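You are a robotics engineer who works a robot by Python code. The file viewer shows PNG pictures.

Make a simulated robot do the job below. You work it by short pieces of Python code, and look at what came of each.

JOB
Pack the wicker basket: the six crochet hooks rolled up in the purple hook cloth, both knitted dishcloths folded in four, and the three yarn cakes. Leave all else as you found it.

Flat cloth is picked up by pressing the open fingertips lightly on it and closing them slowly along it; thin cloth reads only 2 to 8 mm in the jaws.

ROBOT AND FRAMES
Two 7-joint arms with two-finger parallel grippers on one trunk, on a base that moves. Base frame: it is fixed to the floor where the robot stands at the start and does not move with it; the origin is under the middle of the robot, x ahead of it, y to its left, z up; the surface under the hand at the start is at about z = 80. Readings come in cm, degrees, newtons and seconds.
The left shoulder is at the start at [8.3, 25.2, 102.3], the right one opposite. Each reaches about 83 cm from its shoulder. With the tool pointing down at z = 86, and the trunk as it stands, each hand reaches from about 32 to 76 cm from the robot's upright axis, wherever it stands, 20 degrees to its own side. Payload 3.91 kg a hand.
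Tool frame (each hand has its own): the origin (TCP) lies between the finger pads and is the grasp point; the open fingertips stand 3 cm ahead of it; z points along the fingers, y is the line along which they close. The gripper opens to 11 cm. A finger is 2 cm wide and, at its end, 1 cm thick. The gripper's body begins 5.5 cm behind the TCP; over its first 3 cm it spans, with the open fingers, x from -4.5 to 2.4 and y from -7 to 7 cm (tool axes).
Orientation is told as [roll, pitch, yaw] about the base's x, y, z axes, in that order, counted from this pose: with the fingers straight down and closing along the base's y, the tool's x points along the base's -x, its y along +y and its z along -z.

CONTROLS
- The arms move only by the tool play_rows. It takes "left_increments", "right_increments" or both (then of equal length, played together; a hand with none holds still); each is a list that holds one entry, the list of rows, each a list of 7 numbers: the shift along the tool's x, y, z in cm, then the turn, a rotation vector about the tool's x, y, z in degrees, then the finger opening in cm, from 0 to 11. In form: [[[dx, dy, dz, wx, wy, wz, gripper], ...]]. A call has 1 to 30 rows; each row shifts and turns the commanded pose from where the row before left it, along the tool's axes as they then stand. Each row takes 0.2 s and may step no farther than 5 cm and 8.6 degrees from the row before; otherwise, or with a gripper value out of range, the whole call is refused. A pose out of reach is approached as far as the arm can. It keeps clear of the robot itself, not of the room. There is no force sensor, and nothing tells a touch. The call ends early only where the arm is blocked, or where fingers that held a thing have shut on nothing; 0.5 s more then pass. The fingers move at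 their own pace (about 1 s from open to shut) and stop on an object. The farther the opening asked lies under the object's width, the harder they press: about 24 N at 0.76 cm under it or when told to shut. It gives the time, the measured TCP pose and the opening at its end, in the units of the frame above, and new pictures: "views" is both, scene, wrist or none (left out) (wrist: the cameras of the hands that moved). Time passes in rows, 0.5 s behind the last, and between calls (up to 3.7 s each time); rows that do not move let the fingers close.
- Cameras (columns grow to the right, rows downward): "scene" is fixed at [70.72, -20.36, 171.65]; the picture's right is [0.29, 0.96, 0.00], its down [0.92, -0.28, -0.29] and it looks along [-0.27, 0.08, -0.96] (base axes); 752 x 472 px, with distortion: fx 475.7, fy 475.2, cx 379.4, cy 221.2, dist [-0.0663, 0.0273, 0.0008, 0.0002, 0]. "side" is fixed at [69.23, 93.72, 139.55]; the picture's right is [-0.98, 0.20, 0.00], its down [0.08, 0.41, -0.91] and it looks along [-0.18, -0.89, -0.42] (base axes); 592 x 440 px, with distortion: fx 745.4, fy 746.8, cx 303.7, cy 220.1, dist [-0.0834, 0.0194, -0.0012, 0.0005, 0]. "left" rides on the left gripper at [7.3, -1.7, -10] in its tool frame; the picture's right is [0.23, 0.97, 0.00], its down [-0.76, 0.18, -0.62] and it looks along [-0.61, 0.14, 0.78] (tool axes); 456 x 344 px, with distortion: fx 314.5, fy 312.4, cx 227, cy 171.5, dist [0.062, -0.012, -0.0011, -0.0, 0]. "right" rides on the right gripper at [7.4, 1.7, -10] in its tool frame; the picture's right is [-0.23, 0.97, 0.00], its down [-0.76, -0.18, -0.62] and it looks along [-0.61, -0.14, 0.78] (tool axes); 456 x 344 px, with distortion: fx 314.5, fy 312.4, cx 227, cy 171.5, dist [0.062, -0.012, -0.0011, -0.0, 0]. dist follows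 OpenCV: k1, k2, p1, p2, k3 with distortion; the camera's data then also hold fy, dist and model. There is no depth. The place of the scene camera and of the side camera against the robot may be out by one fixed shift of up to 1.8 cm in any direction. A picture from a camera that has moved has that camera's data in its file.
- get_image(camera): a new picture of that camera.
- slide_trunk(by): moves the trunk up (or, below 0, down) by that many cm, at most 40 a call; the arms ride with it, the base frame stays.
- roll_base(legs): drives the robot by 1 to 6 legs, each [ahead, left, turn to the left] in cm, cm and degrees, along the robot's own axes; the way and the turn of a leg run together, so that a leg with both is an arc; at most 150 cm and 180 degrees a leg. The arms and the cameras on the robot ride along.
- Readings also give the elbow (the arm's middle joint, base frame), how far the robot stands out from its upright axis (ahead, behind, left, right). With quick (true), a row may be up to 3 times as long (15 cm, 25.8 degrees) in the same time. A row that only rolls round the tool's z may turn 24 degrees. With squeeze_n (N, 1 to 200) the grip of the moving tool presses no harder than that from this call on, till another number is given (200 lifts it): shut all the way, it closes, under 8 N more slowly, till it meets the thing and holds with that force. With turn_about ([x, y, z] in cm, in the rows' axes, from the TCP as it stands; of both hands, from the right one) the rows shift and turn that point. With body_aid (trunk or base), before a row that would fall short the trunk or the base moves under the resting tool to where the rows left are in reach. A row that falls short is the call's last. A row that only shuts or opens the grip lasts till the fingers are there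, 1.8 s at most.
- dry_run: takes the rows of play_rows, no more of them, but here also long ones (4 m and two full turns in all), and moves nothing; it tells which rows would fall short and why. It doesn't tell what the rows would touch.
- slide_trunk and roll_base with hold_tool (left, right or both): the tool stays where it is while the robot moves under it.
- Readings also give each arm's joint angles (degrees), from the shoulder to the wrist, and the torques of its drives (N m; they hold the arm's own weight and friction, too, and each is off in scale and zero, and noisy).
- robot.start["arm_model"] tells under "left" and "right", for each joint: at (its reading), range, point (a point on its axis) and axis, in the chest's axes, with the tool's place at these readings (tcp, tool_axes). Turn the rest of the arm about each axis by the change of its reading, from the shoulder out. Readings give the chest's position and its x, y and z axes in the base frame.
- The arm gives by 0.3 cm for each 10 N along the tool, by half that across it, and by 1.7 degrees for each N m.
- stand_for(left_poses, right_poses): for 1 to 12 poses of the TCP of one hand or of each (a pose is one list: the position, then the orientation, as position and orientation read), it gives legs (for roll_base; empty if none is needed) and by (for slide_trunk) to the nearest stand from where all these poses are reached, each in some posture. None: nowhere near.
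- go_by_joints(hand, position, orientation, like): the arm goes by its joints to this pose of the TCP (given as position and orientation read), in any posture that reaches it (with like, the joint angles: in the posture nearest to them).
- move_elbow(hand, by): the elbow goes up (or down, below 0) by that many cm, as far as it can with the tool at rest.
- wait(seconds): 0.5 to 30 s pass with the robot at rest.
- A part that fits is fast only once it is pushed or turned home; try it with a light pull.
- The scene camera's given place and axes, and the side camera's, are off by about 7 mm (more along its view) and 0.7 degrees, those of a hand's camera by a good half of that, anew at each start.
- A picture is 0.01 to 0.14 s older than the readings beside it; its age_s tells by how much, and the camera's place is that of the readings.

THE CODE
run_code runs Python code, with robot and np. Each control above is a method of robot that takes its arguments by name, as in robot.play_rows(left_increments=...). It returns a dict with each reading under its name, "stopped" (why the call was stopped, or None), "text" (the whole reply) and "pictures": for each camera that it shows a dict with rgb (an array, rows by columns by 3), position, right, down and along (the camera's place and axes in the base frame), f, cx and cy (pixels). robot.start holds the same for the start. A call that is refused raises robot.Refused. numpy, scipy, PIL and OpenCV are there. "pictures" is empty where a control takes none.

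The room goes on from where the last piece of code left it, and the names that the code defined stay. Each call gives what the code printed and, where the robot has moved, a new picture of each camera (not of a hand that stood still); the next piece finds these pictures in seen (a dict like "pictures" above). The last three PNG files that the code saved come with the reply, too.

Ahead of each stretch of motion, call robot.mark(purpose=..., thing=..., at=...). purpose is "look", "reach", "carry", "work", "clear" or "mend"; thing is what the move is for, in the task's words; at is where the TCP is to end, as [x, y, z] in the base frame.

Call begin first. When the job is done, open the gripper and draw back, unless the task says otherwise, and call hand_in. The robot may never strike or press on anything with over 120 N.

Request:
begin()

```text
The code runs in /workdir/runs/start0.
time: 0.0
left_position: [50.2, 9.48, 102.78]
left_orientation: [0.0, 0.1, -0.4]
left_opening: 11.0
left_joint angles: [152.2, 25.0, -93.7, 92.0, -64.5, 97.2, -112.5]
left_joint torques: [14.64, -0.42, 6.37, -2.66, 0.04, -0.32, 0.06]
left_elbow: [36.31, 36.5, 116.7]
right_position: [49.73, -30.39, 96.61]
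right_orientation: [0.0, -0.1, -0.3]
right_opening: 11.0
right_joint angles: [148.8, 56.4, -98.4, 105.0, 106.0, -98.1, 49.1]
right_joint torques: [14.16, -3.61, 7.51, -1.91, 0.07, -0.02, -0.11]
right_elbow: [27.6, -51.31, 110.48]
trunk travel left (down, up): [-28.3, 23.2]
robot x, y, heading: [-0.01, -0.04, 0.1]
stands out: [55.0, 32.0, 43.0, 59.0]
chest position: [6.7, -0.02, 103.4]
chest axes: [[0.824, 0.0, -0.5666], [0.0, 1.0, 0.0], [0.5666, 0.0, 0.824]]
at 0 s; pictures: scene, right, left, side
```

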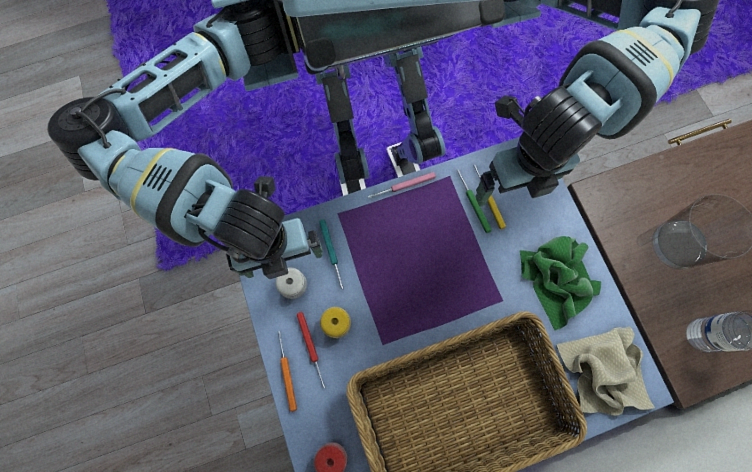

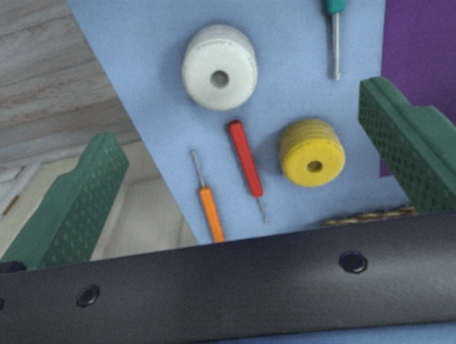

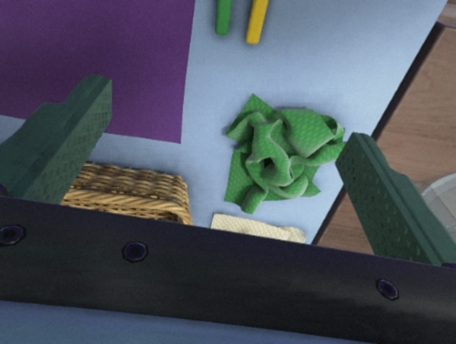

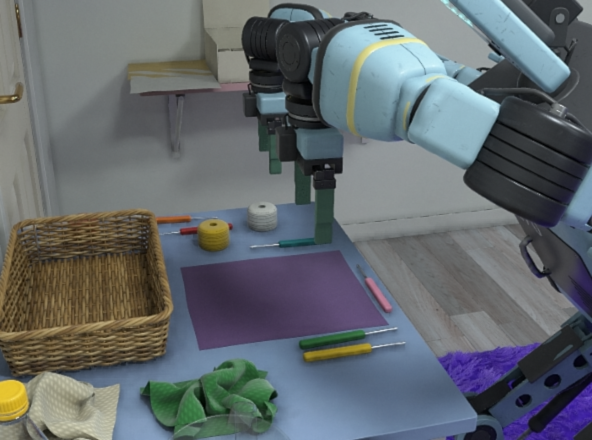

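```python
import numpy as np, cv2, json
from PIL import Image
from scipy.spatial.transform import Rotation as Rot
S=robot.start
print(S.keys())
for k,v in S['pictures'].items():
    print(k,{a:(b if a!='rgb' else b.shape) for a,b in v.items()})
print(json.dumps(S['arm_model'],default=str)[:3500])
def save(p,name,scale=2,crop=None):
    im=p['rgb'] if isinstance(p,dict) else p
    if crop: im=im[crop[1]:crop[3],crop[0]:crop[2]]
    im=cv2.resize(im,None,fx=scale,fy=scale,interpolation=cv2.INTER_CUBIC)
    Image.fromarray(im).save(name)
save(S['pictures']['scene'],'a.png',3,(220,120,720,472))
save(S['pictures']['side'],'b.png',2.5,(0,170,520,440))
```

```text
dict_keys(['stopped', 'text', 'time', 'left_position', 'left_orientation', 'left_opening', 'left_joint angles', 'left_joint torques', 'left_elbow', 'right_position', 'right_orientation', 'right_opening', 'right_joint angles', 'right_joint torques', 'right_elbow', 'trunk travel left (down, up)', 'robot x, y, heading', 'stands out', 'chest position', 'chest axes', 'pictures', 'arm_model'])
scene {'position': array([ 70.72, -20.36, 171.65]), 'right': array([0.2884, 0.9575, 0.    ]), 'down': array([ 0.9172, -0.2763, -0.2869]), 'along': array([-0.2747,  0.0828, -0.958 ]), 'f': 475.7, 'cx': 379.4, 'cy': 221.2, 'fy': 475.2, 'dist': array([-0.0663,  0.0273,  0.0008,  0.0002,  0.    ]), 'model': 'radial', 'age_s': 0.051, 'rgb': (472, 752, 3)}
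right {'position': array([ 42.3 , -28.56, 106.6 ]), 'right': array([ 0.2324,  0.9726, -0.0012]), 'down': array([ 0.76  , -0.1808,  0.6244]), 'along': array([ 0.6071, -0.146 , -0.7812]), 'f': 314.5, 'cx': 227.0, 'cy': 171.5, 'fy': 312.4, 'dist': array([ 0.062 , -0.012 , -0.0011, -0.    ,  0.    ]), 'model': 'radial', 'age_s': 0.053, 'rgb': (344, 456, 3)}
left {'position': array([ 42.82,   7.8 , 112.84]), 'right': array([-2.209e-01,  9.753e-01,  2.000e-04]), 'down': array([0.7642, 0.173 , 0.6213]), 'along': array([ 0.6059,  0.1374, -0.7835]), 'f': 314.5, 'cx': 227.0, 'cy': 171.5, 'fy': 312.4, 'dist': array([ 0.062 , -0.012 , -0.0011, -0.    ,  0.    ]), 'model': 'radial', 'age_s': 0.052, 'rgb': (344, 456, 3)}
side {'position': array([ 69.23,  93.72, 139.55]), 'right': array([-0.9794,  0.2017,  0.    ]), 'down': array([ 0.0845,  0.4104, -0.908 ]), 'along': array([-0.1832, -0.8893, -0.419 ]), 'f': 745.4, 'cx': 303.7, 'cy': 220.1, 'fy': 746.8, 'dist': array([-0.0834,  0.0194, -0.0012,  0.0005,  0.    ]), 'model': 'radial', 'age_s': 0.043, 'rgb': (440, 592, 3)}
{"left": {"at": [152.19, 24.95, -93.66, 91.98, -64.47, 97.23, -112.54], "range": [[-66.0, 170.0], [-23.0, 147.0], [-147.0, 147.0], [2.0, 144.0], [-164.0, 164.0], [-115.0, 115.0], [-172.0, 172.0]], "point": [[2.0, 18.2, 0.0], [2.0, 25.2, 0.0], [6.22, 29.41, 8.01], [16.84, 36.52, 27.72], [20.47, 28.66, 33.25], [25.45, 9.47, 39.82], [28.55, 9.47, 35.28]], "axis": [[0.0, -1.0, 0.0], [-0.8845, 0.0, 0.4666], [-0.423, -0.4219, -0.8019], [0.8701, 0.0579, -0.4894], [-0.2381, 0.9189, -0.3147], [0.7644, 0.3771, 0.523], [-0.5645, -0.0006, 0.8255]], "slides": [false, false, false, false, false, false, false], "tcp": [36.17, 9.48, 24.14], "tool_axes": [[-0.8254, 0.0066, -0.5645], [0.0052, 1.0, 0.0042], [0.5645, 0.0006, -0.8255]]}, "right":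 {"at": [148.83, 56.38, -98.36, 105.0, 105.97, -98.09, 49.07], "range": [[-66.0, 170.0], [-23.0, 147.0], [-147.0, 147.0], [2.0, 144.0], [-164.0, 164.0], [-115.0, 115.0], [-172.0, 172.0]], "point": [[2.0, -18.2, 0.0], [2.0, -25.2, 0.0], [4.86, -33.51, 4.73], [13.19, -51.27, 17.65], [18.95, -45.94, 24.29], [28.51, -30.38, 34.44], [31.63, -30.39, 29.91]], "axis": [[0.0, -1.0, 0.0], [0.8556, 0.0, -0.5176], [0.2866, -0.8327, 0.4737], [-0.7839, 0.0805, 0.6156], [0.4579, 0.7446, 0.4857], [0.6188, -0.6592, 0.4272], [0.5675, -0.0009, -0.8234]], "slides": [false, false, false, false, false, false, false], "tcp": [39.3, -30.4, 18.79], "tool_axes": [[-0.8234, 0.0053, -0.5675], [0.0048, 1.0, 0.0023], [0.5675, -0.0009, -0.8234]]}}
at 0 s; pictures: a.png, b.png
```

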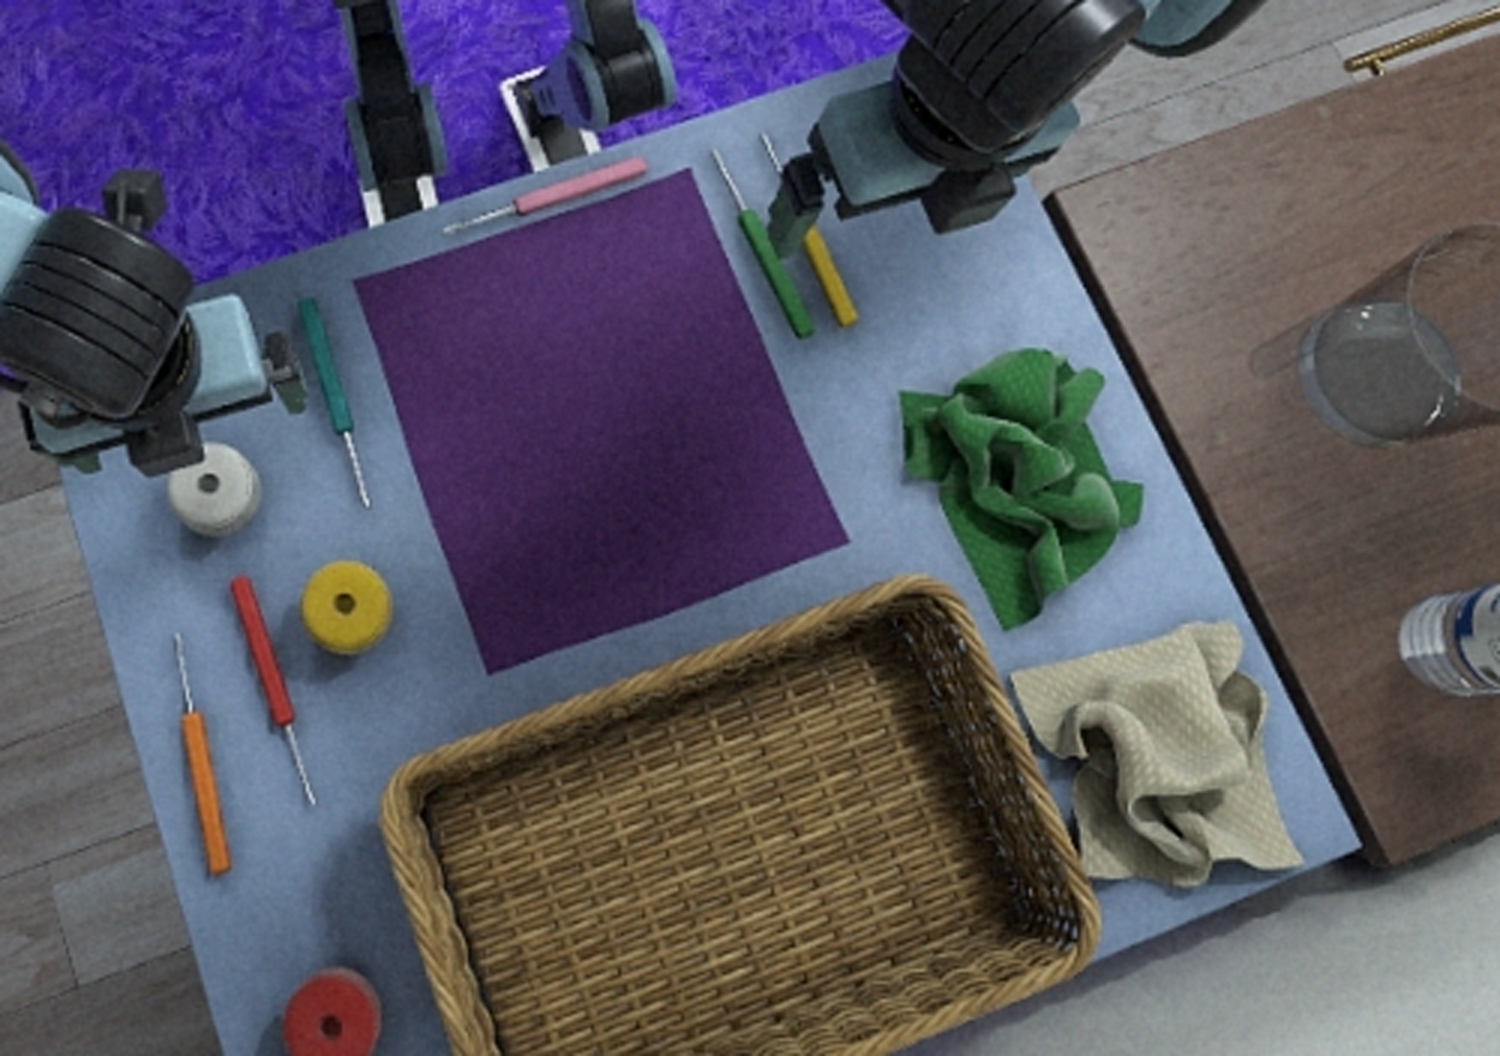

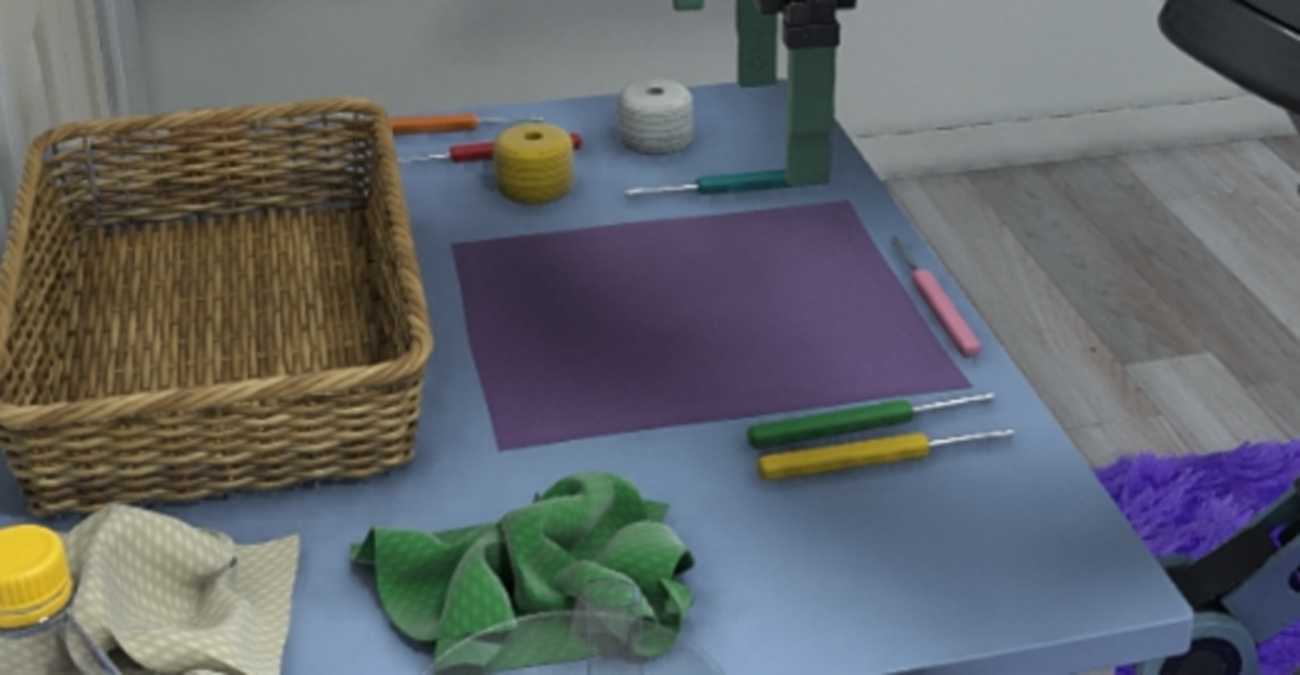

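```python
def Kd(p): return np.array([[p['f'],0,p['cx']],[0,p['fy'],p['cy']],[0,0,1.]]), np.array(p['dist'],float)
def Rc(p): return np.array([p['right'],p['down'],p['along']],float)
def ray(p,uv):
    K,d=Kd(p); q=cv2.undistortPoints(np.array([[uv]],float),K,d)[0,0]
    v=Rc(p).T@np.array([q[0],q[1],1.]); return np.array(p['position'],float),v/np.linalg.norm(v)
def onz(p,uv,z):
    o,v=ray(p,uv); return o+v*(z-o[2])/v[2]
def proj(p,X):
    X=np.atleast_2d(np.array(X,float)); K,d=Kd(p)
    c=(X-np.array(p['position']))@Rc(p).T
    x=c[:,0]/c[:,2];y=c[:,1]/c[:,2];r2=x*x+y*y
    k=1+d[0]*r2+d[1]*r2**2
    xd=x*k+2*d[2]*x*y+d[3]*(r2+2*x*x); yd=y*k+d[2]*(r2+2*y*y)+2*d[3]*x*y
    out=np.c_[K[0,0]*xd+K[0,2],K[1,1]*yd+K[1,2]]
    out[(c[:,2]<0.5)|(r2>2.5)]=-1e4
    return out
def tri(obs):
    A=np.zeros((3,3));b=np.zeros(3);rs=[]
    for p,uv in obs:
        o,v=ray(p,uv);M=np.eye(3)-np.outer(v,v);A+=M;b+=M@o;rs.append((o,v))
    X=np.linalg.solve(A,b)
    return X,[round(float(np.linalg.norm(np.cross(X-o,v))),2) for o,v in rs]
P0=S['pictures']
sc=lambda u,v:(220+(u+.5)/3-.5,120+(v+.5)/3-.5)
sd=lambda u,v:((u+.5)/2.5-.5,170+(v+.5)/2.5-.5)
np.set_printoptions(precision=2,suppress=True)
print('purple near-right',tri([(P0['scene'],sc(354,282)),(P0['side'],sd(849,202))]))
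print('purple near-left',tri([(P0['scene'],sc(691,168)),(P0['side'],sd(971,387))]))
print('purple far-left',tri([(P0['scene'],sc(849,541)),(P0['side'],sd(500,449))]), tri([(P0['scene'],sc(849,541)),(P0['left'],(181,143))]), tri([(P0['side'],sd(500,449)),(P0['left'],(181,143))]))
print('purple far-right',tri([(P0['scene'],sc(488,675)),(P0['side'],sd(452,244))]),tri([(P0['scene'],sc(488,675)),(P0['right'],(380,177))]),tri([(P0['side'],sd(452,244)),(P0['right'],(380,177))]))
print('white hole',tri([(P0['scene'],sc(209,483)),(P0['side'],sd(655,90))]),tri([(P0['right'],(219,79)),(P0['side'],sd(655,90))]),tri([(P0['right'],(219,79)),(P0['scene'],sc(209,483))]))
print('yellow hole',tri([(P0['scene'],sc(344,603)),(P0['side'],sd(535,135))]),tri([(P0['right'],(315,167)),(P0['side'],sd(535,135))]),tri([(P0['right'],(315,167)),(P0['scene'],sc(344,603))]))
print('teal tip',tri([(P0['scene'],sc(366,505)),(P0['side'],sd(626,192))]),tri([(P0['right'],(337,79)),(P0['side'],sd(626,192))]),tri([(P0['right'],(337,79)),(P0['scene'],sc(366,505))]))
save(P0['left'],'a.png',3);save(P0['right'],'b.png',3)
```

```text
purple near-right (array([ 39.8 , -20.02,  79.33]), [0.44, 0.44])
purple near-left (array([38.53,  4.7 , 79.3 ]), [0.41, 0.41])
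purple far-left (array([66.22,  5.83, 79.63]), [0.23, 0.23]) (array([66.47,  6.67, 77.66]), [0.29, 0.29]) (array([65.65,  6.79, 79.91]), [0.49, 0.49])
purple far-right (array([ 67.5 , -18.88,  79.7 ]), [0.22, 0.22]) (array([ 67.5 , -18.31,  80.29]), [0.63, 0.63]) (array([ 67.29, -17.73,  80.31]), [0.02, 0.02])
white hole (array([ 51.53, -32.17,  83.88]), [0.26, 0.26]) (array([ 51.24, -31.34,  84.2 ]), [0.17, 0.17]) (array([ 51.59, -31.87,  82.94]), [0.43, 0.43])
yellow hole (array([ 61.02, -26.06,  83.9 ]), [0.25, 0.25]) (array([ 60.85, -24.98,  84.42]), [0.0, 0.0]) (array([ 61.18, -25.5 ,  84.2 ]), [0.57, 0.57])
teal tip (array([ 55.03, -23.3 ,  80.15]), [0.24, 0.24]) (array([ 54.86, -22.07,  80.77]), [0.09, 0.09]) (array([ 55.08, -22.66,  80.66]), [0.69, 0.69])
at 0 s; pictures: a.png, b.png
```

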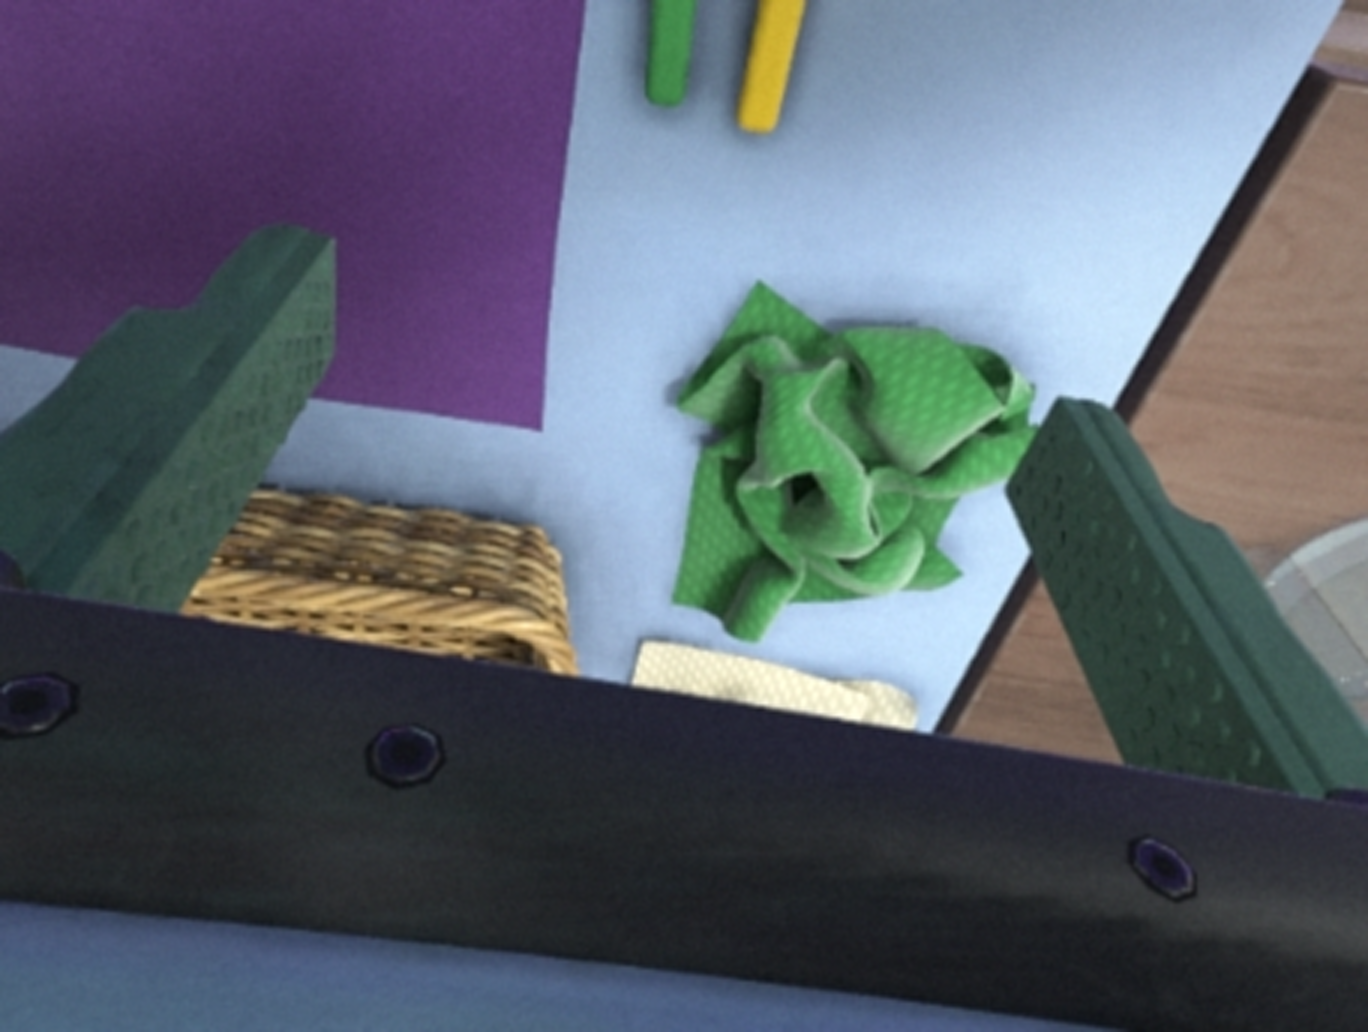

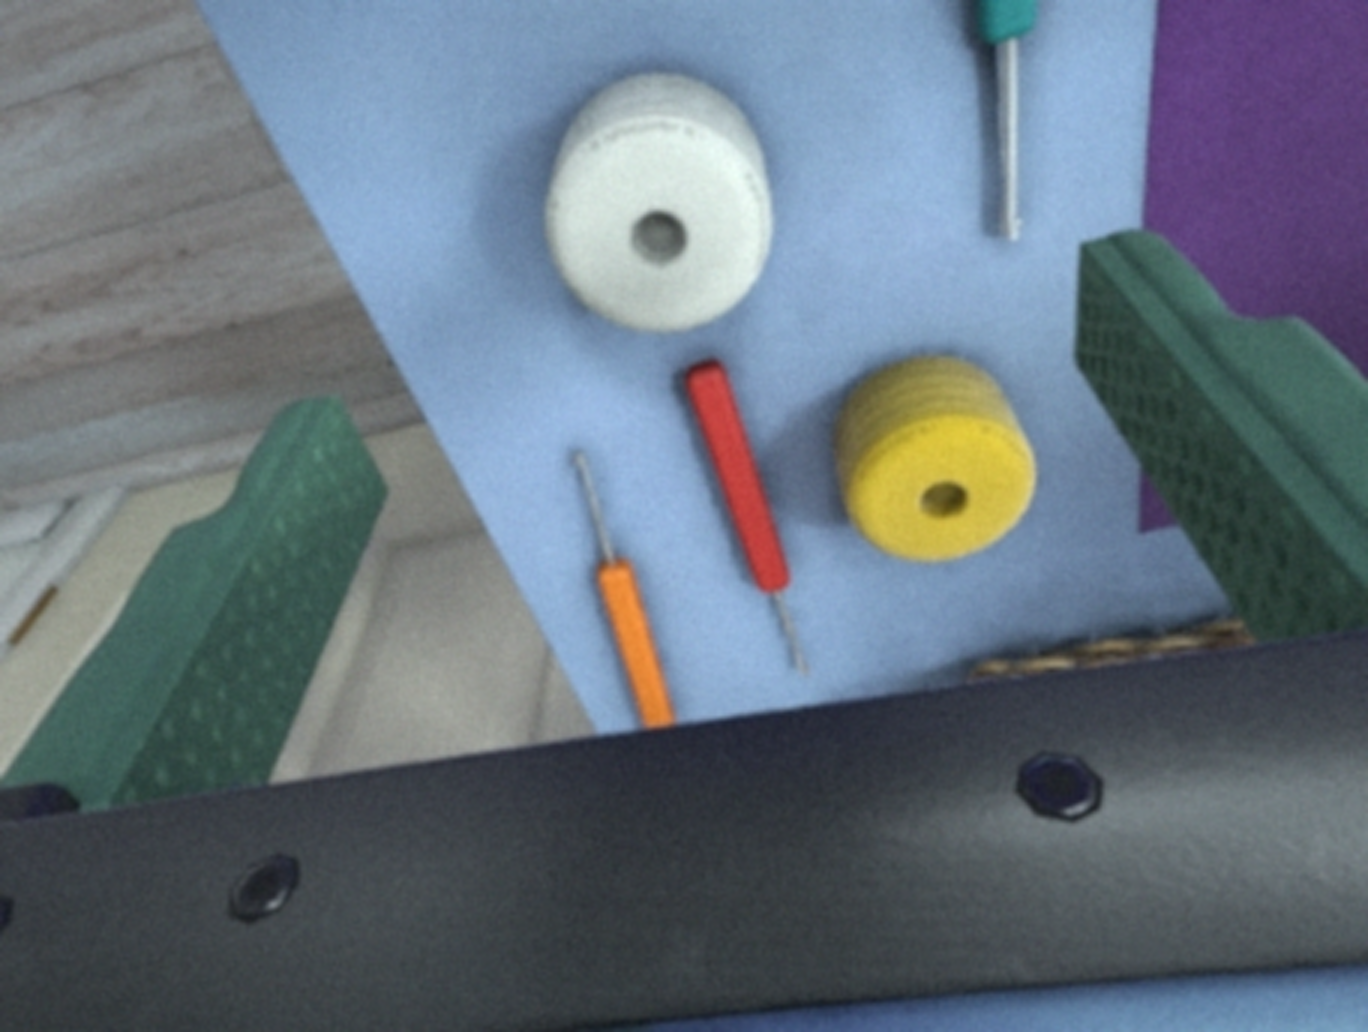

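```python
from scipy.optimize import least_squares
R0=np.diag([-1.,1,-1])
def ori2R(o): return Rot.from_euler('xyz',o,degrees=True).as_matrix()@R0
def R2ori(R): return Rot.from_matrix(R@R0.T).as_euler('xyz',degrees=True)
lf=lambda u,v:((u+.5)/3-.5,(v+.5)/3-.5)
for h in ['left','right']:
    R=ori2R(S[h+'_orientation']);p=np.array(S[h+'_position'])
    pts=[p+R@np.array([x,y,3]) for y in(-5.5,5.5) for x in (-1,1)]
    print(h,proj(P0[h],pts)*3+1)
    print(' scene',(proj(P0['scene'],pts)-[220,120])*3+1, 'side',proj(P0['side'],pts))
save(P0['side'],'a.png',5,(230,60,370,260))
save(P0['scene'],'b.png',8,(220,200,340,300))
save(P0['scene'],'c.png',8,(465,120,585,220))
```

```text
left [[ 321.77  360.9 ]
 [ 320.3   239.51]
 [ 980.72  489.68]
 [1034.52  392.01]]
 scene [[808.51 229.27]
 [795.74 195.78]
 [996.58 176.24]
 [982.73 143.67]] side [[300.71 203.29]
 [315.32 202.1 ]
 [318.13 238.97]
 [334.26 237.52]]
right [[ 381.57  492.59]
 [ 327.69  395.17]
 [1040.48  365.12]
 [1041.84  244.06]]
 scene [[107.99 454.22]
 [100.43 420.43]
 [299.   399.79]
 [290.2  366.63]] side [[260.49 149.5 ]
 [271.16 148.8 ]
 [269.74 170.4 ]
 [281.21 169.6 ]]
at 0 s; pictures: a.png, b.png, c.png
```

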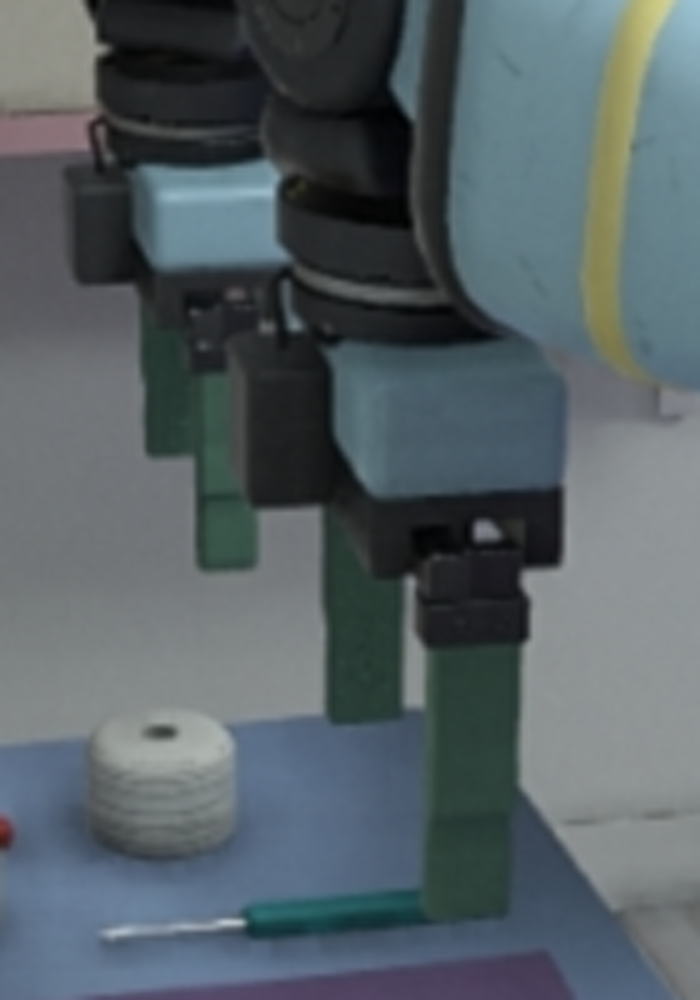

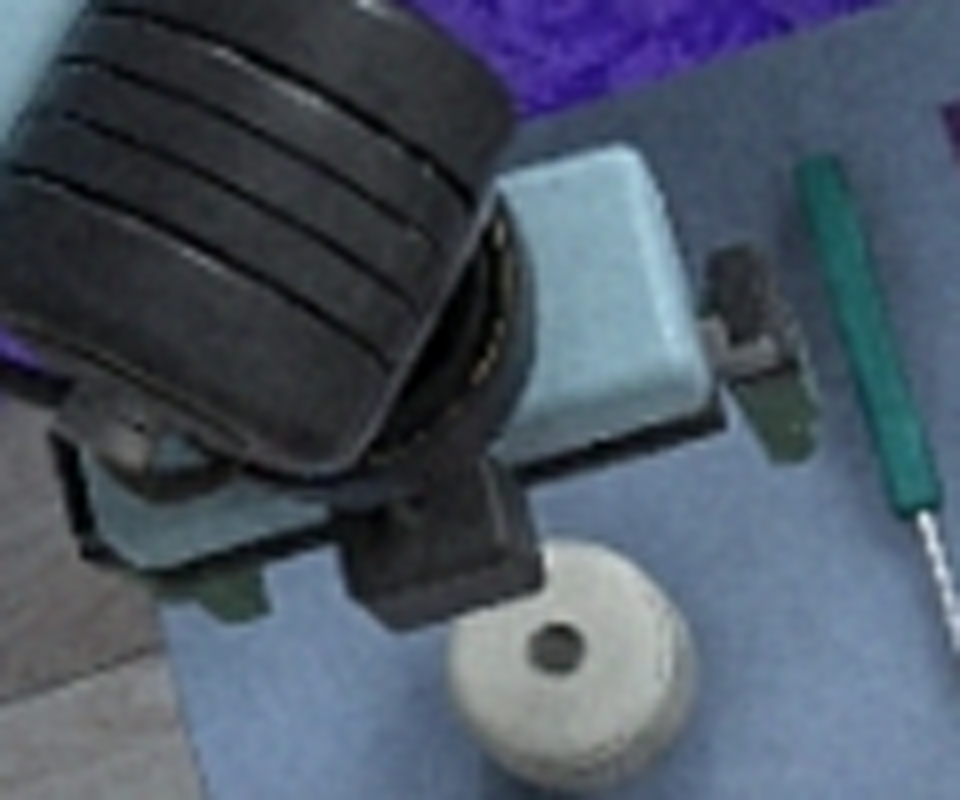

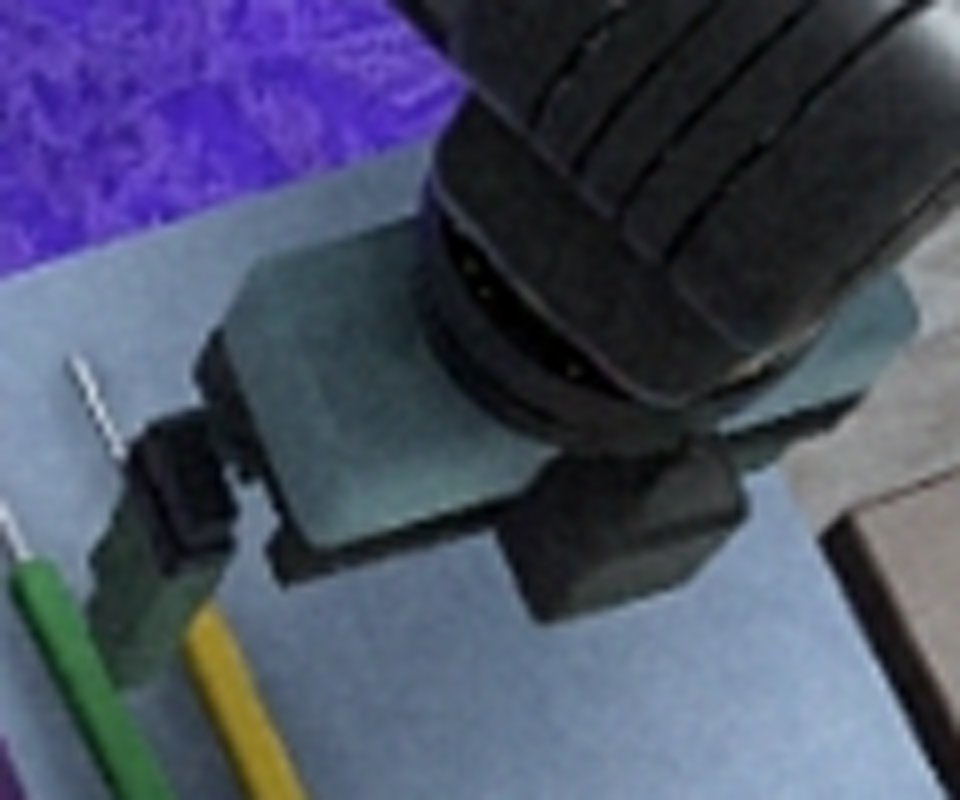

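```python
CORR={k:np.zeros(6) for k in ['scene','side','left','right']}
def corr(p,name,c=None):
    c=CORR[name] if c is None else c
    q=dict(p); R=Rc(p).T
    q['position']=np.array(p['position'])+R@c[:3]
    R2=R@Rot.from_rotvec(c[3:],degrees=True).as_matrix()
    q['right'],q['down'],q['along']=R2[:,0],R2[:,1],R2[:,2]
    return q
cr=lambda x0,y0,s:(lambda u,v:(x0+(u+.5)/s-.5,y0+(v+.5)/s-.5))
s5=cr(230,60,5);b8=cr(220,200,8);c8=cr(465,120,8)
def tp(r,h,l): return np.array(r[h+'_position'])+ori2R(r[h+'_orientation'])@np.array(l,float)
# known points: (camera, pic, uv, X, sigma px)
KN=[('side',P0['side'],s5(327,722),tp(S,'left',[-1,-5.5,3]),2),('side',P0['side'],s5(402,718),tp(S,'left',[1,-5.5,3]),2),
('side',P0['side'],s5(424,919),tp(S,'left',[-1,6.5,3]),2),('side',P0['side'],s5(510,914),tp(S,'left',[1,6.5,3]),2),
('side',P0['side'],s5(146,457),tp(S,'right',[-1,-5.5,3]),2),
('side',P0['side'],s5(198,571),tp(S,'right',[-1,6.5,3]),2),('side',P0['side'],s5(257,568),tp(S,'right',[1,6.5,3]),2),
('scene',P0['scene'],b8(772,464),tp(S,'right',[-1,5.5,3]),2),('scene',P0['scene'],b8(815,455),tp(S,'right',[-1,6.5,3]),2),
('scene',P0['scene'],b8(225,625),tp(S,'right',[-1,-6.5,3]),2),('scene',P0['scene'],b8(270,612),tp(S,'right',[-1,-5.5,3]),2),
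('scene',P0['scene'],c8(118,692),tp(S,'left',[-1,-6.5,3]),2),('scene',P0['scene'],c8(152,682),tp(S,'left',[-1,-5.5,3]),2)]
for h,uvs in [('left',[(333,358),(333,238),(1006,489),(1060,398)]),('right',[(388,490),(338,397),(1077,358),(1080,245)])]:
    for uv,l in zip(uvs,[(-1,-5.5,3),(1,-5.5,3),(-1,5.5,3),(1,5.5,3)]):
        KN.append((h,P0[h],lf(*uv),tp(S,h,l),2.5))
def O(**k): return [(n,P0[n],{'scene':sc,'side':sd,'left':lf,'right':lf}[n](*uv)) for n,uv in k.items()]
PTS={ # name:(obs, height over table or None)
'pnr':(O(scene=(354,282),side=(849,202)),0.1),
'pnl':(O(scene=(691,168),side=(971,387)),0.1),
'pfl':(O(scene=(849,541),side=(500,449),left=(543,430)),0.1),
'pfr':(O(scene=(488,675),side=(452,244),right=(1140,533)),0.1),
'wh':(O(scene=(209,483),side=(655,90),right=(659,237)),None),
'yh':(O(scene=(344,603),side=(535,135),right=(943,498)),None),
'teal':(O(scene=(366,505),side=(626,192),right=(1011,238)),None),
'otip':(O(scene=(178,634),side=(543,120),right=(579,453)),None),
'rtip':(O(scene=(312,804),right=(803,673)),None),
'gtip':(O(scene=(714,149),side=(993,397)),None),
'ytip':(O(scene=(764,134),side=(1013,433)),None),
'gc':(O(scene=(900,391),left=(759,281)),0.3),
'bc':(O(scene=(1010,672),left=(641,641),side=(299,535)),None),
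'gend':(O(scene=(806,335),left=(665,100),side=(752,436)),None),
'yend':(O(scene=(849,323),left=(757,127),side=(762,467)),None),
}
def BA():
    names=list(CORR); pn=list(PTS)
    X0=np.array([tri([(p,uv) for n,p,uv in PTS[k][0]])[0] for k in pn])
    def f(x):
        C=dict(zip(names,x[:24].reshape(4,6))); zt=x[24]; X=x[25:].reshape(-1,3); r=[]
        for n in names:
            s=(1.0,0.6) if n in('scene','side') else (0.3,0.4)
            r+=list(C[n][:3]/s[0])+list(C[n][3:]/s[1])
        for n,p,uv,Xk,s in KN: r+=list((proj(corr(p,n,C[n]),Xk)[0]-uv)/s)
        for k,Xi in zip(pn,X):
            for n,p,uv in PTS[k][0]: r+=list((proj(corr(p,n,C[n]),Xi)[0]-uv)/(0.6 if n in('scene','side') else 1.2))
            if PTS[k][1] is not None: r.append((Xi[2]-zt-PTS[k][1])/0.1)
        return np.array(r)
    x0=np.r_[np.zeros(24),80,X0.ravel()]
    s=least_squares(f,x0,loss='soft_l1')
    for n,c in zip(names,s.x[:24].reshape(4,6)): CORR[n]=c; print(n,c)
    print('zt',s.x[24],'rms',np.sqrt(np.mean(s.fun**2)))
    for k,Xi in zip(pn,s.x[25:].reshape(-1,3)): print(k,Xi)
    return s
s=BA()
def topview(p,name,z,x0=30,x1=105,y0=-50,y1=40,s=14,grid=5,fn='top.png'):
    p=corr(p,name)
    # image: up = +x (away from robot), left = +y
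    H=int((x1-x0)*s);W=int((y1-y0)*s)
    xs=x1-(np.arange(H)+.5)/s; ys=y1-(np.arange(W)+.5)/s
    XX,YY=np.meshgrid(xs,ys,indexing='ij')
    uv=proj(p,np.c_[XX.ravel(),YY.ravel(),np.full(XX.size,z)]).reshape(H,W,2).astype(np.float32)
    im=cv2.remap(p['rgb'],uv[...,0],uv[...,1],cv2.INTER_CUBIC)
    if grid:
        ov=im.copy()
        for x in range(int(np.ceil(x0/grid)*grid),int(x1)+1,grid):
            v=int((x1-x)*s);cv2.line(ov,(0,v),(W,v),(255,255,255),1)
        for y in range(int(np.ceil(y0/grid)*grid),int(y1)+1,grid):
            u=int((y1-y)*s);cv2.line(ov,(u,0),(u,H),(255,255,255),1)
        im=cv2.addWeighted(im,.75,ov,.25,0)
        for x in range(int(np.ceil(x0/grid)*grid),int(x1)+1,grid):
            cv2.putText(im,str(x),(2,int((x1-x)*s)-2),0,.45,(255,255,0),1)
        for y in range(int(np.ceil(y0/grid)*grid),int(y1)+1,grid):
            cv2.putText(im,str(y),(int((y1-y)*s)+2,14),0,.45,(255,255,0),1)
    if fn: Image.fromarray(im).save(fn)
    return im
topview(P0['scene'],'scene',s.x[24]+.3);
```

```text
scene [ 0.71 -0.16 -0.93  0.71 -0.18 -0.23]
side [ 0.74  0.26 -0.28  0.22 -0.13 -0.35]
left [-0.27 -0.18  0.21 -0.64  0.   -0.38]
right [-0.34  0.    0.45  0.3   0.2  -0.48]
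zt 80.0114294905429 rms 0.5015994301644369
pnr [ 39.13 -19.35  80.08]
pnl [37.79  5.46 80.1 ]
pfl [65.46  6.74 80.14]
pfr [ 66.88 -18.1   80.14]
wh [ 50.93 -31.54  84.39]
yh [ 60.43 -25.37  84.34]
teal [ 54.46 -22.54  80.78]
otip [ 58.96 -36.27  80.55]
rtip [ 71.26 -30.67  80.5 ]
gtip [37.06  7.36 80.51]
ytip [37.06 11.12 80.51]
gc [57.04 13.57 80.29]
bc [76.27 13.43 80.71]
gend [51.61  8.82 80.66]
yend [51.68 11.9  80.71]
at 0 s; pictures: top.png
```

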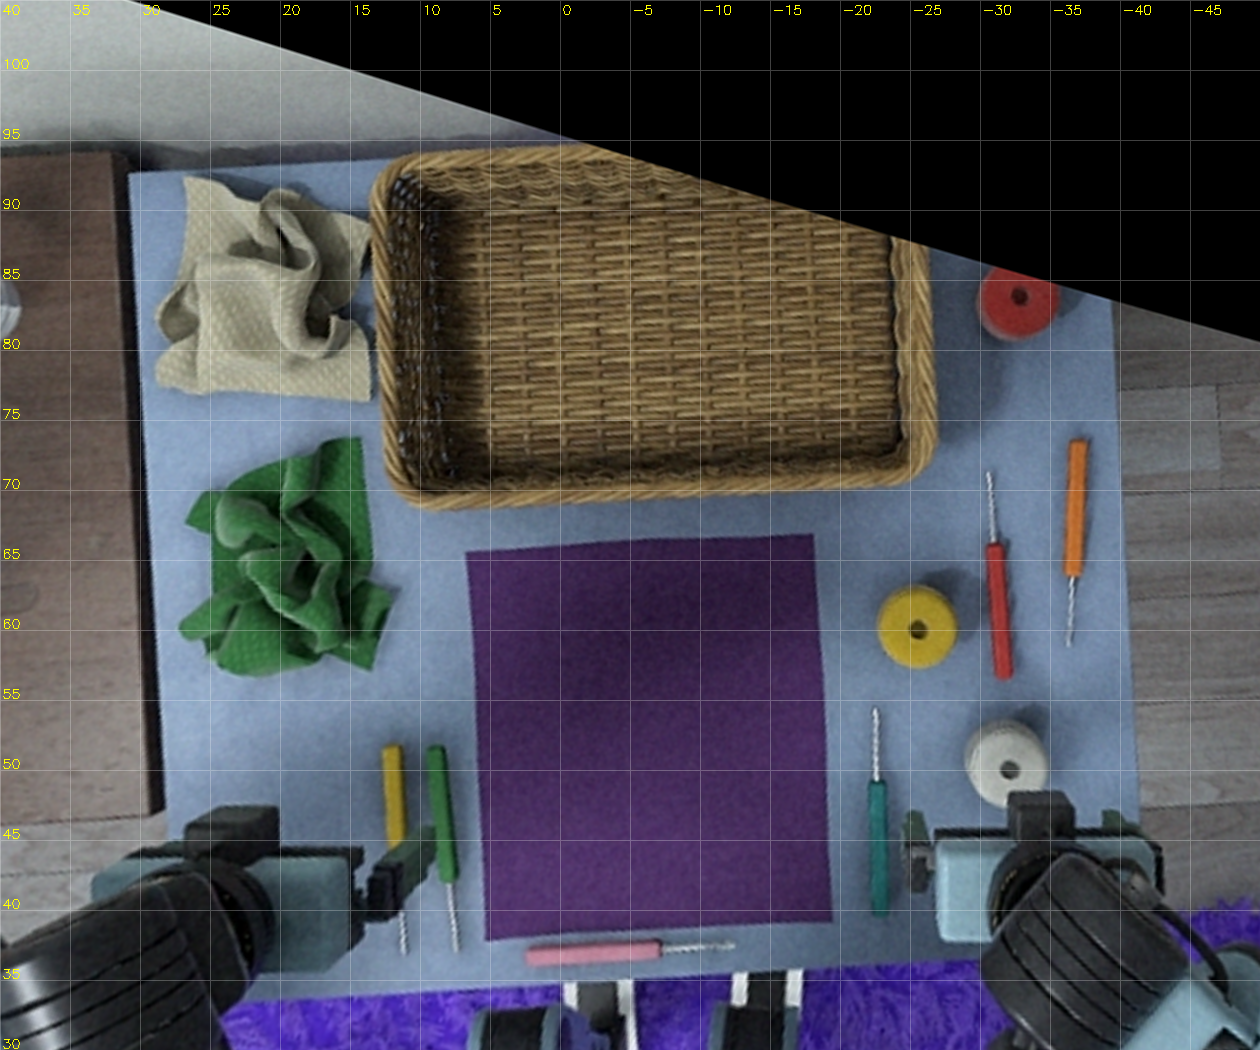

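```python
from scipy.spatial.transform import Slerp
from scipy.interpolate import PchipInterpolator
LAST=dict(S)
CMD={h:[np.array(S[h+'_position'],float),ori2R(S[h+'_orientation']),11.0] for h in('left','right')}
def Rz(a): return Rot.from_euler('z',a,degrees=True).as_matrix()
def Ry(a): return Rot.from_euler('y',a,degrees=True).as_matrix()
def Rx(a): return Rot.from_euler('x',a,degrees=True).as_matrix()
def D(yaw=0,fwd=0,left=0,fr=0):
    # tool down, turned by yaw; then the hand's body leans ahead (fwd) and to the left (left), in a frame turned by fr
    return Rz(fr)@Ry(fwd)@Rx(-left)@Rz(yaw-fr)@R0
def torows(start,poses):
    p,R=start[0],start[1];rows=[]
    for q,Q,g in poses:
        rows.append([float(v) for v in np.r_[R.T@(np.array(q)-p),Rot.from_matrix(R.T@Q).as_rotvec(degrees=True),g]])
        p,R=np.array(q,float),Q
    return rows
def dry(**k):
    a={h+'_increments':[torows(CMD[h],v)] for h,v in k.items()}
    r=robot.dry_run(**a); print(r['text']); return r
AM=S['arm_model']
def FK(h,q,st=None):
    st=LAST if st is None else st
    m=AM[h];T=np.eye(4);pts=[]
    for i in range(7):
        a=np.array(m['axis'][i]);a=a/np.linalg.norm(a);p=np.array(m['point'][i])
        pts.append(T[:3,:3]@p+T[:3,3])
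        R=Rot.from_rotvec(a*(q[i]-m['at'][i]),degrees=True).as_matrix()
        A=np.eye(4);A[:3,:3]=R;A[:3,3]=p-R@p;T=T@A
    C=np.array(st['chest axes']).T;c=np.array(st['chest position'])
    return C@(T[:3,:3]@np.array(m['tcp'])+T[:3,3])+c, C@T[:3,:3]@np.array(m['tool_axes']).T, np.array(pts)@C.T+c
def IK(h,p,R,q0,st=None,w=0.004):
    rg=np.array(AM[h]['range']);q0=np.clip(np.array(q0,float),rg[:,0]+1.1,rg[:,1]-1.1)
    def f(q):
        a,B,_=FK(h,q,st)
        return np.r_[a-p,Rot.from_matrix(B@R.T).as_rotvec(degrees=True)*.3,(q-q0)*w]
    s=least_squares(f,q0,bounds=(rg[:,0]+1,rg[:,1]-1))
    return s.x,float(np.linalg.norm(s.fun[:6]))
print(FK('left',S['left_joint angles'])[:2])
r=dry(left=[([47,10,84],D(3),6),([48,0,86],D(93),3),([48,0,83],D(93,-30,20),3),([50,0,85],D(93,20,20),3),([50,0,85],D(93,70,20),3)])
print(r.keys())
r=dry(right=[([66,-36.6,83],D(-2),4),([48,-10,86],D(-87),3),([60,-31,83],D(5),3),([48,-12,86],D(93),3),([48,-12,83],D(93,-30,-20),3),([50,-12,85],D(93,20,-20),3),([50,-12,85],D(93,70,-20),3)])
r=dry(left=[([47,10,94],D(3),6),([48,-1,90],D(93,0,20),3),([48,-1,83],D(93,-30,20),3),([50,-1,85],D(93,20,20),3),([50,-1,85],D(93,70,20),3)],
 right=[([48,-22,96],D(45),6),([48,-12,90],D(93,0,-20),3),([48,-12,83],D(93,-30,-20),3),([50,-12,85],D(93,20,-20),3),([50,-12,85],D(93,70,-20),3)])
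```

```text
(array([ 50.2 ,   9.5 , 102.79]), array([[-1.  ,  0.01, -0.  ],
       [ 0.01,  1.  ,  0.  ],
       [ 0.  ,  0.  , -1.  ]]))
every row is in reach
dict_keys(['stopped', 'text', 'every row is in reach', 'pictures'])
every row is in reach
every row is in reach
at 0 s; pictures: scene, side
```

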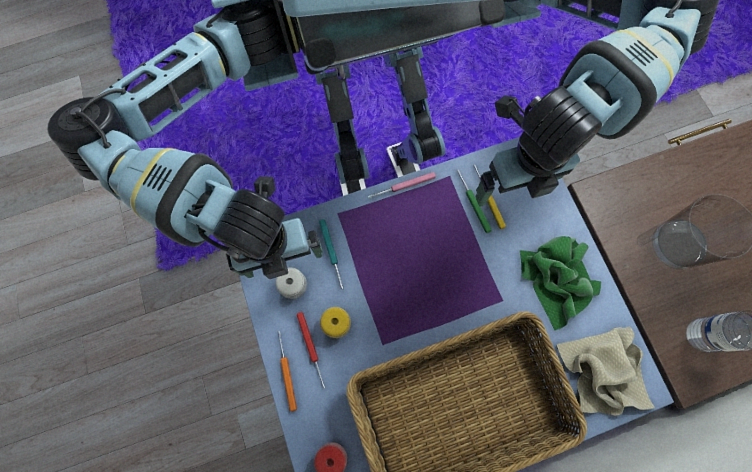

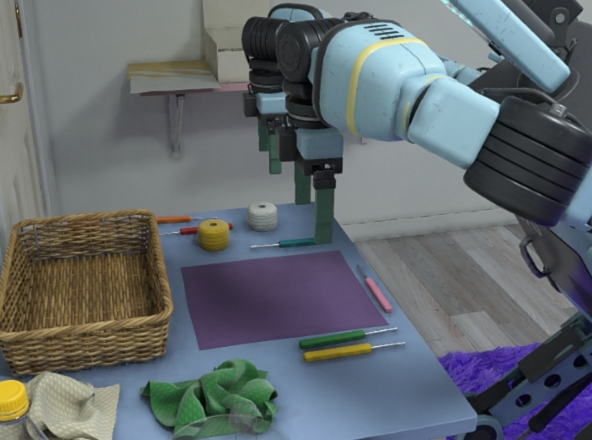

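```python
for sep,t in [(4,0),(11,0),(13,0),(15,0),(18,0),(11,10),(11,15),(11,20),(8,25)]:
    print(sep,t,end=': ')
    dry(left=[([47,10,94],D(3),6),([48,-6.5+sep/2+6,90],D(93,0,t),3),([48,-6.5+sep/2,83],D(93,0,t),3)],
     right=[([48,-22,96],D(45),6),([48,-6.5-sep/2-6,90],D(93,0,-t),3),([48,-6.5-sep/2,83],D(93,0,-t),3)])
topview(P0['scene'],'scene',80.8,32,58,-26,16,s=32,grid=2,fn='a.png');
topview(P0['scene'],'scene',80.8,44,78,-42,-18,s=32,grid=2,fn='b.png');
save(P0['side'],'c.png',8,(280,255,420,375))
```

```text
4 0: left hand would fall short: row 3 (row 3: the arm would meet the other arm; short by 0.7 cm and 0.0 degrees; another posture of the arm reaches the last pose; with body_aid the robot looks for a place from which the rows are in reach)
right hand would fall short: row 3 (row 3: the arm would meet the other arm; short by 4.4 cm and 0.0 degrees; another posture of the arm reaches the last pose; with body_aid the robot looks for a place from which the rows are in reach)
11 0: every row is in reach
13 0: every row is in reach
15 0: every row is in reach
18 0: every row is in reach
11 10: every row is in reach
11 15: every row is in reach
11 20: every row is in reach
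8 25: every row is in reach
at 0 s; pictures: scene, side, a.png, b.png, c.png
```

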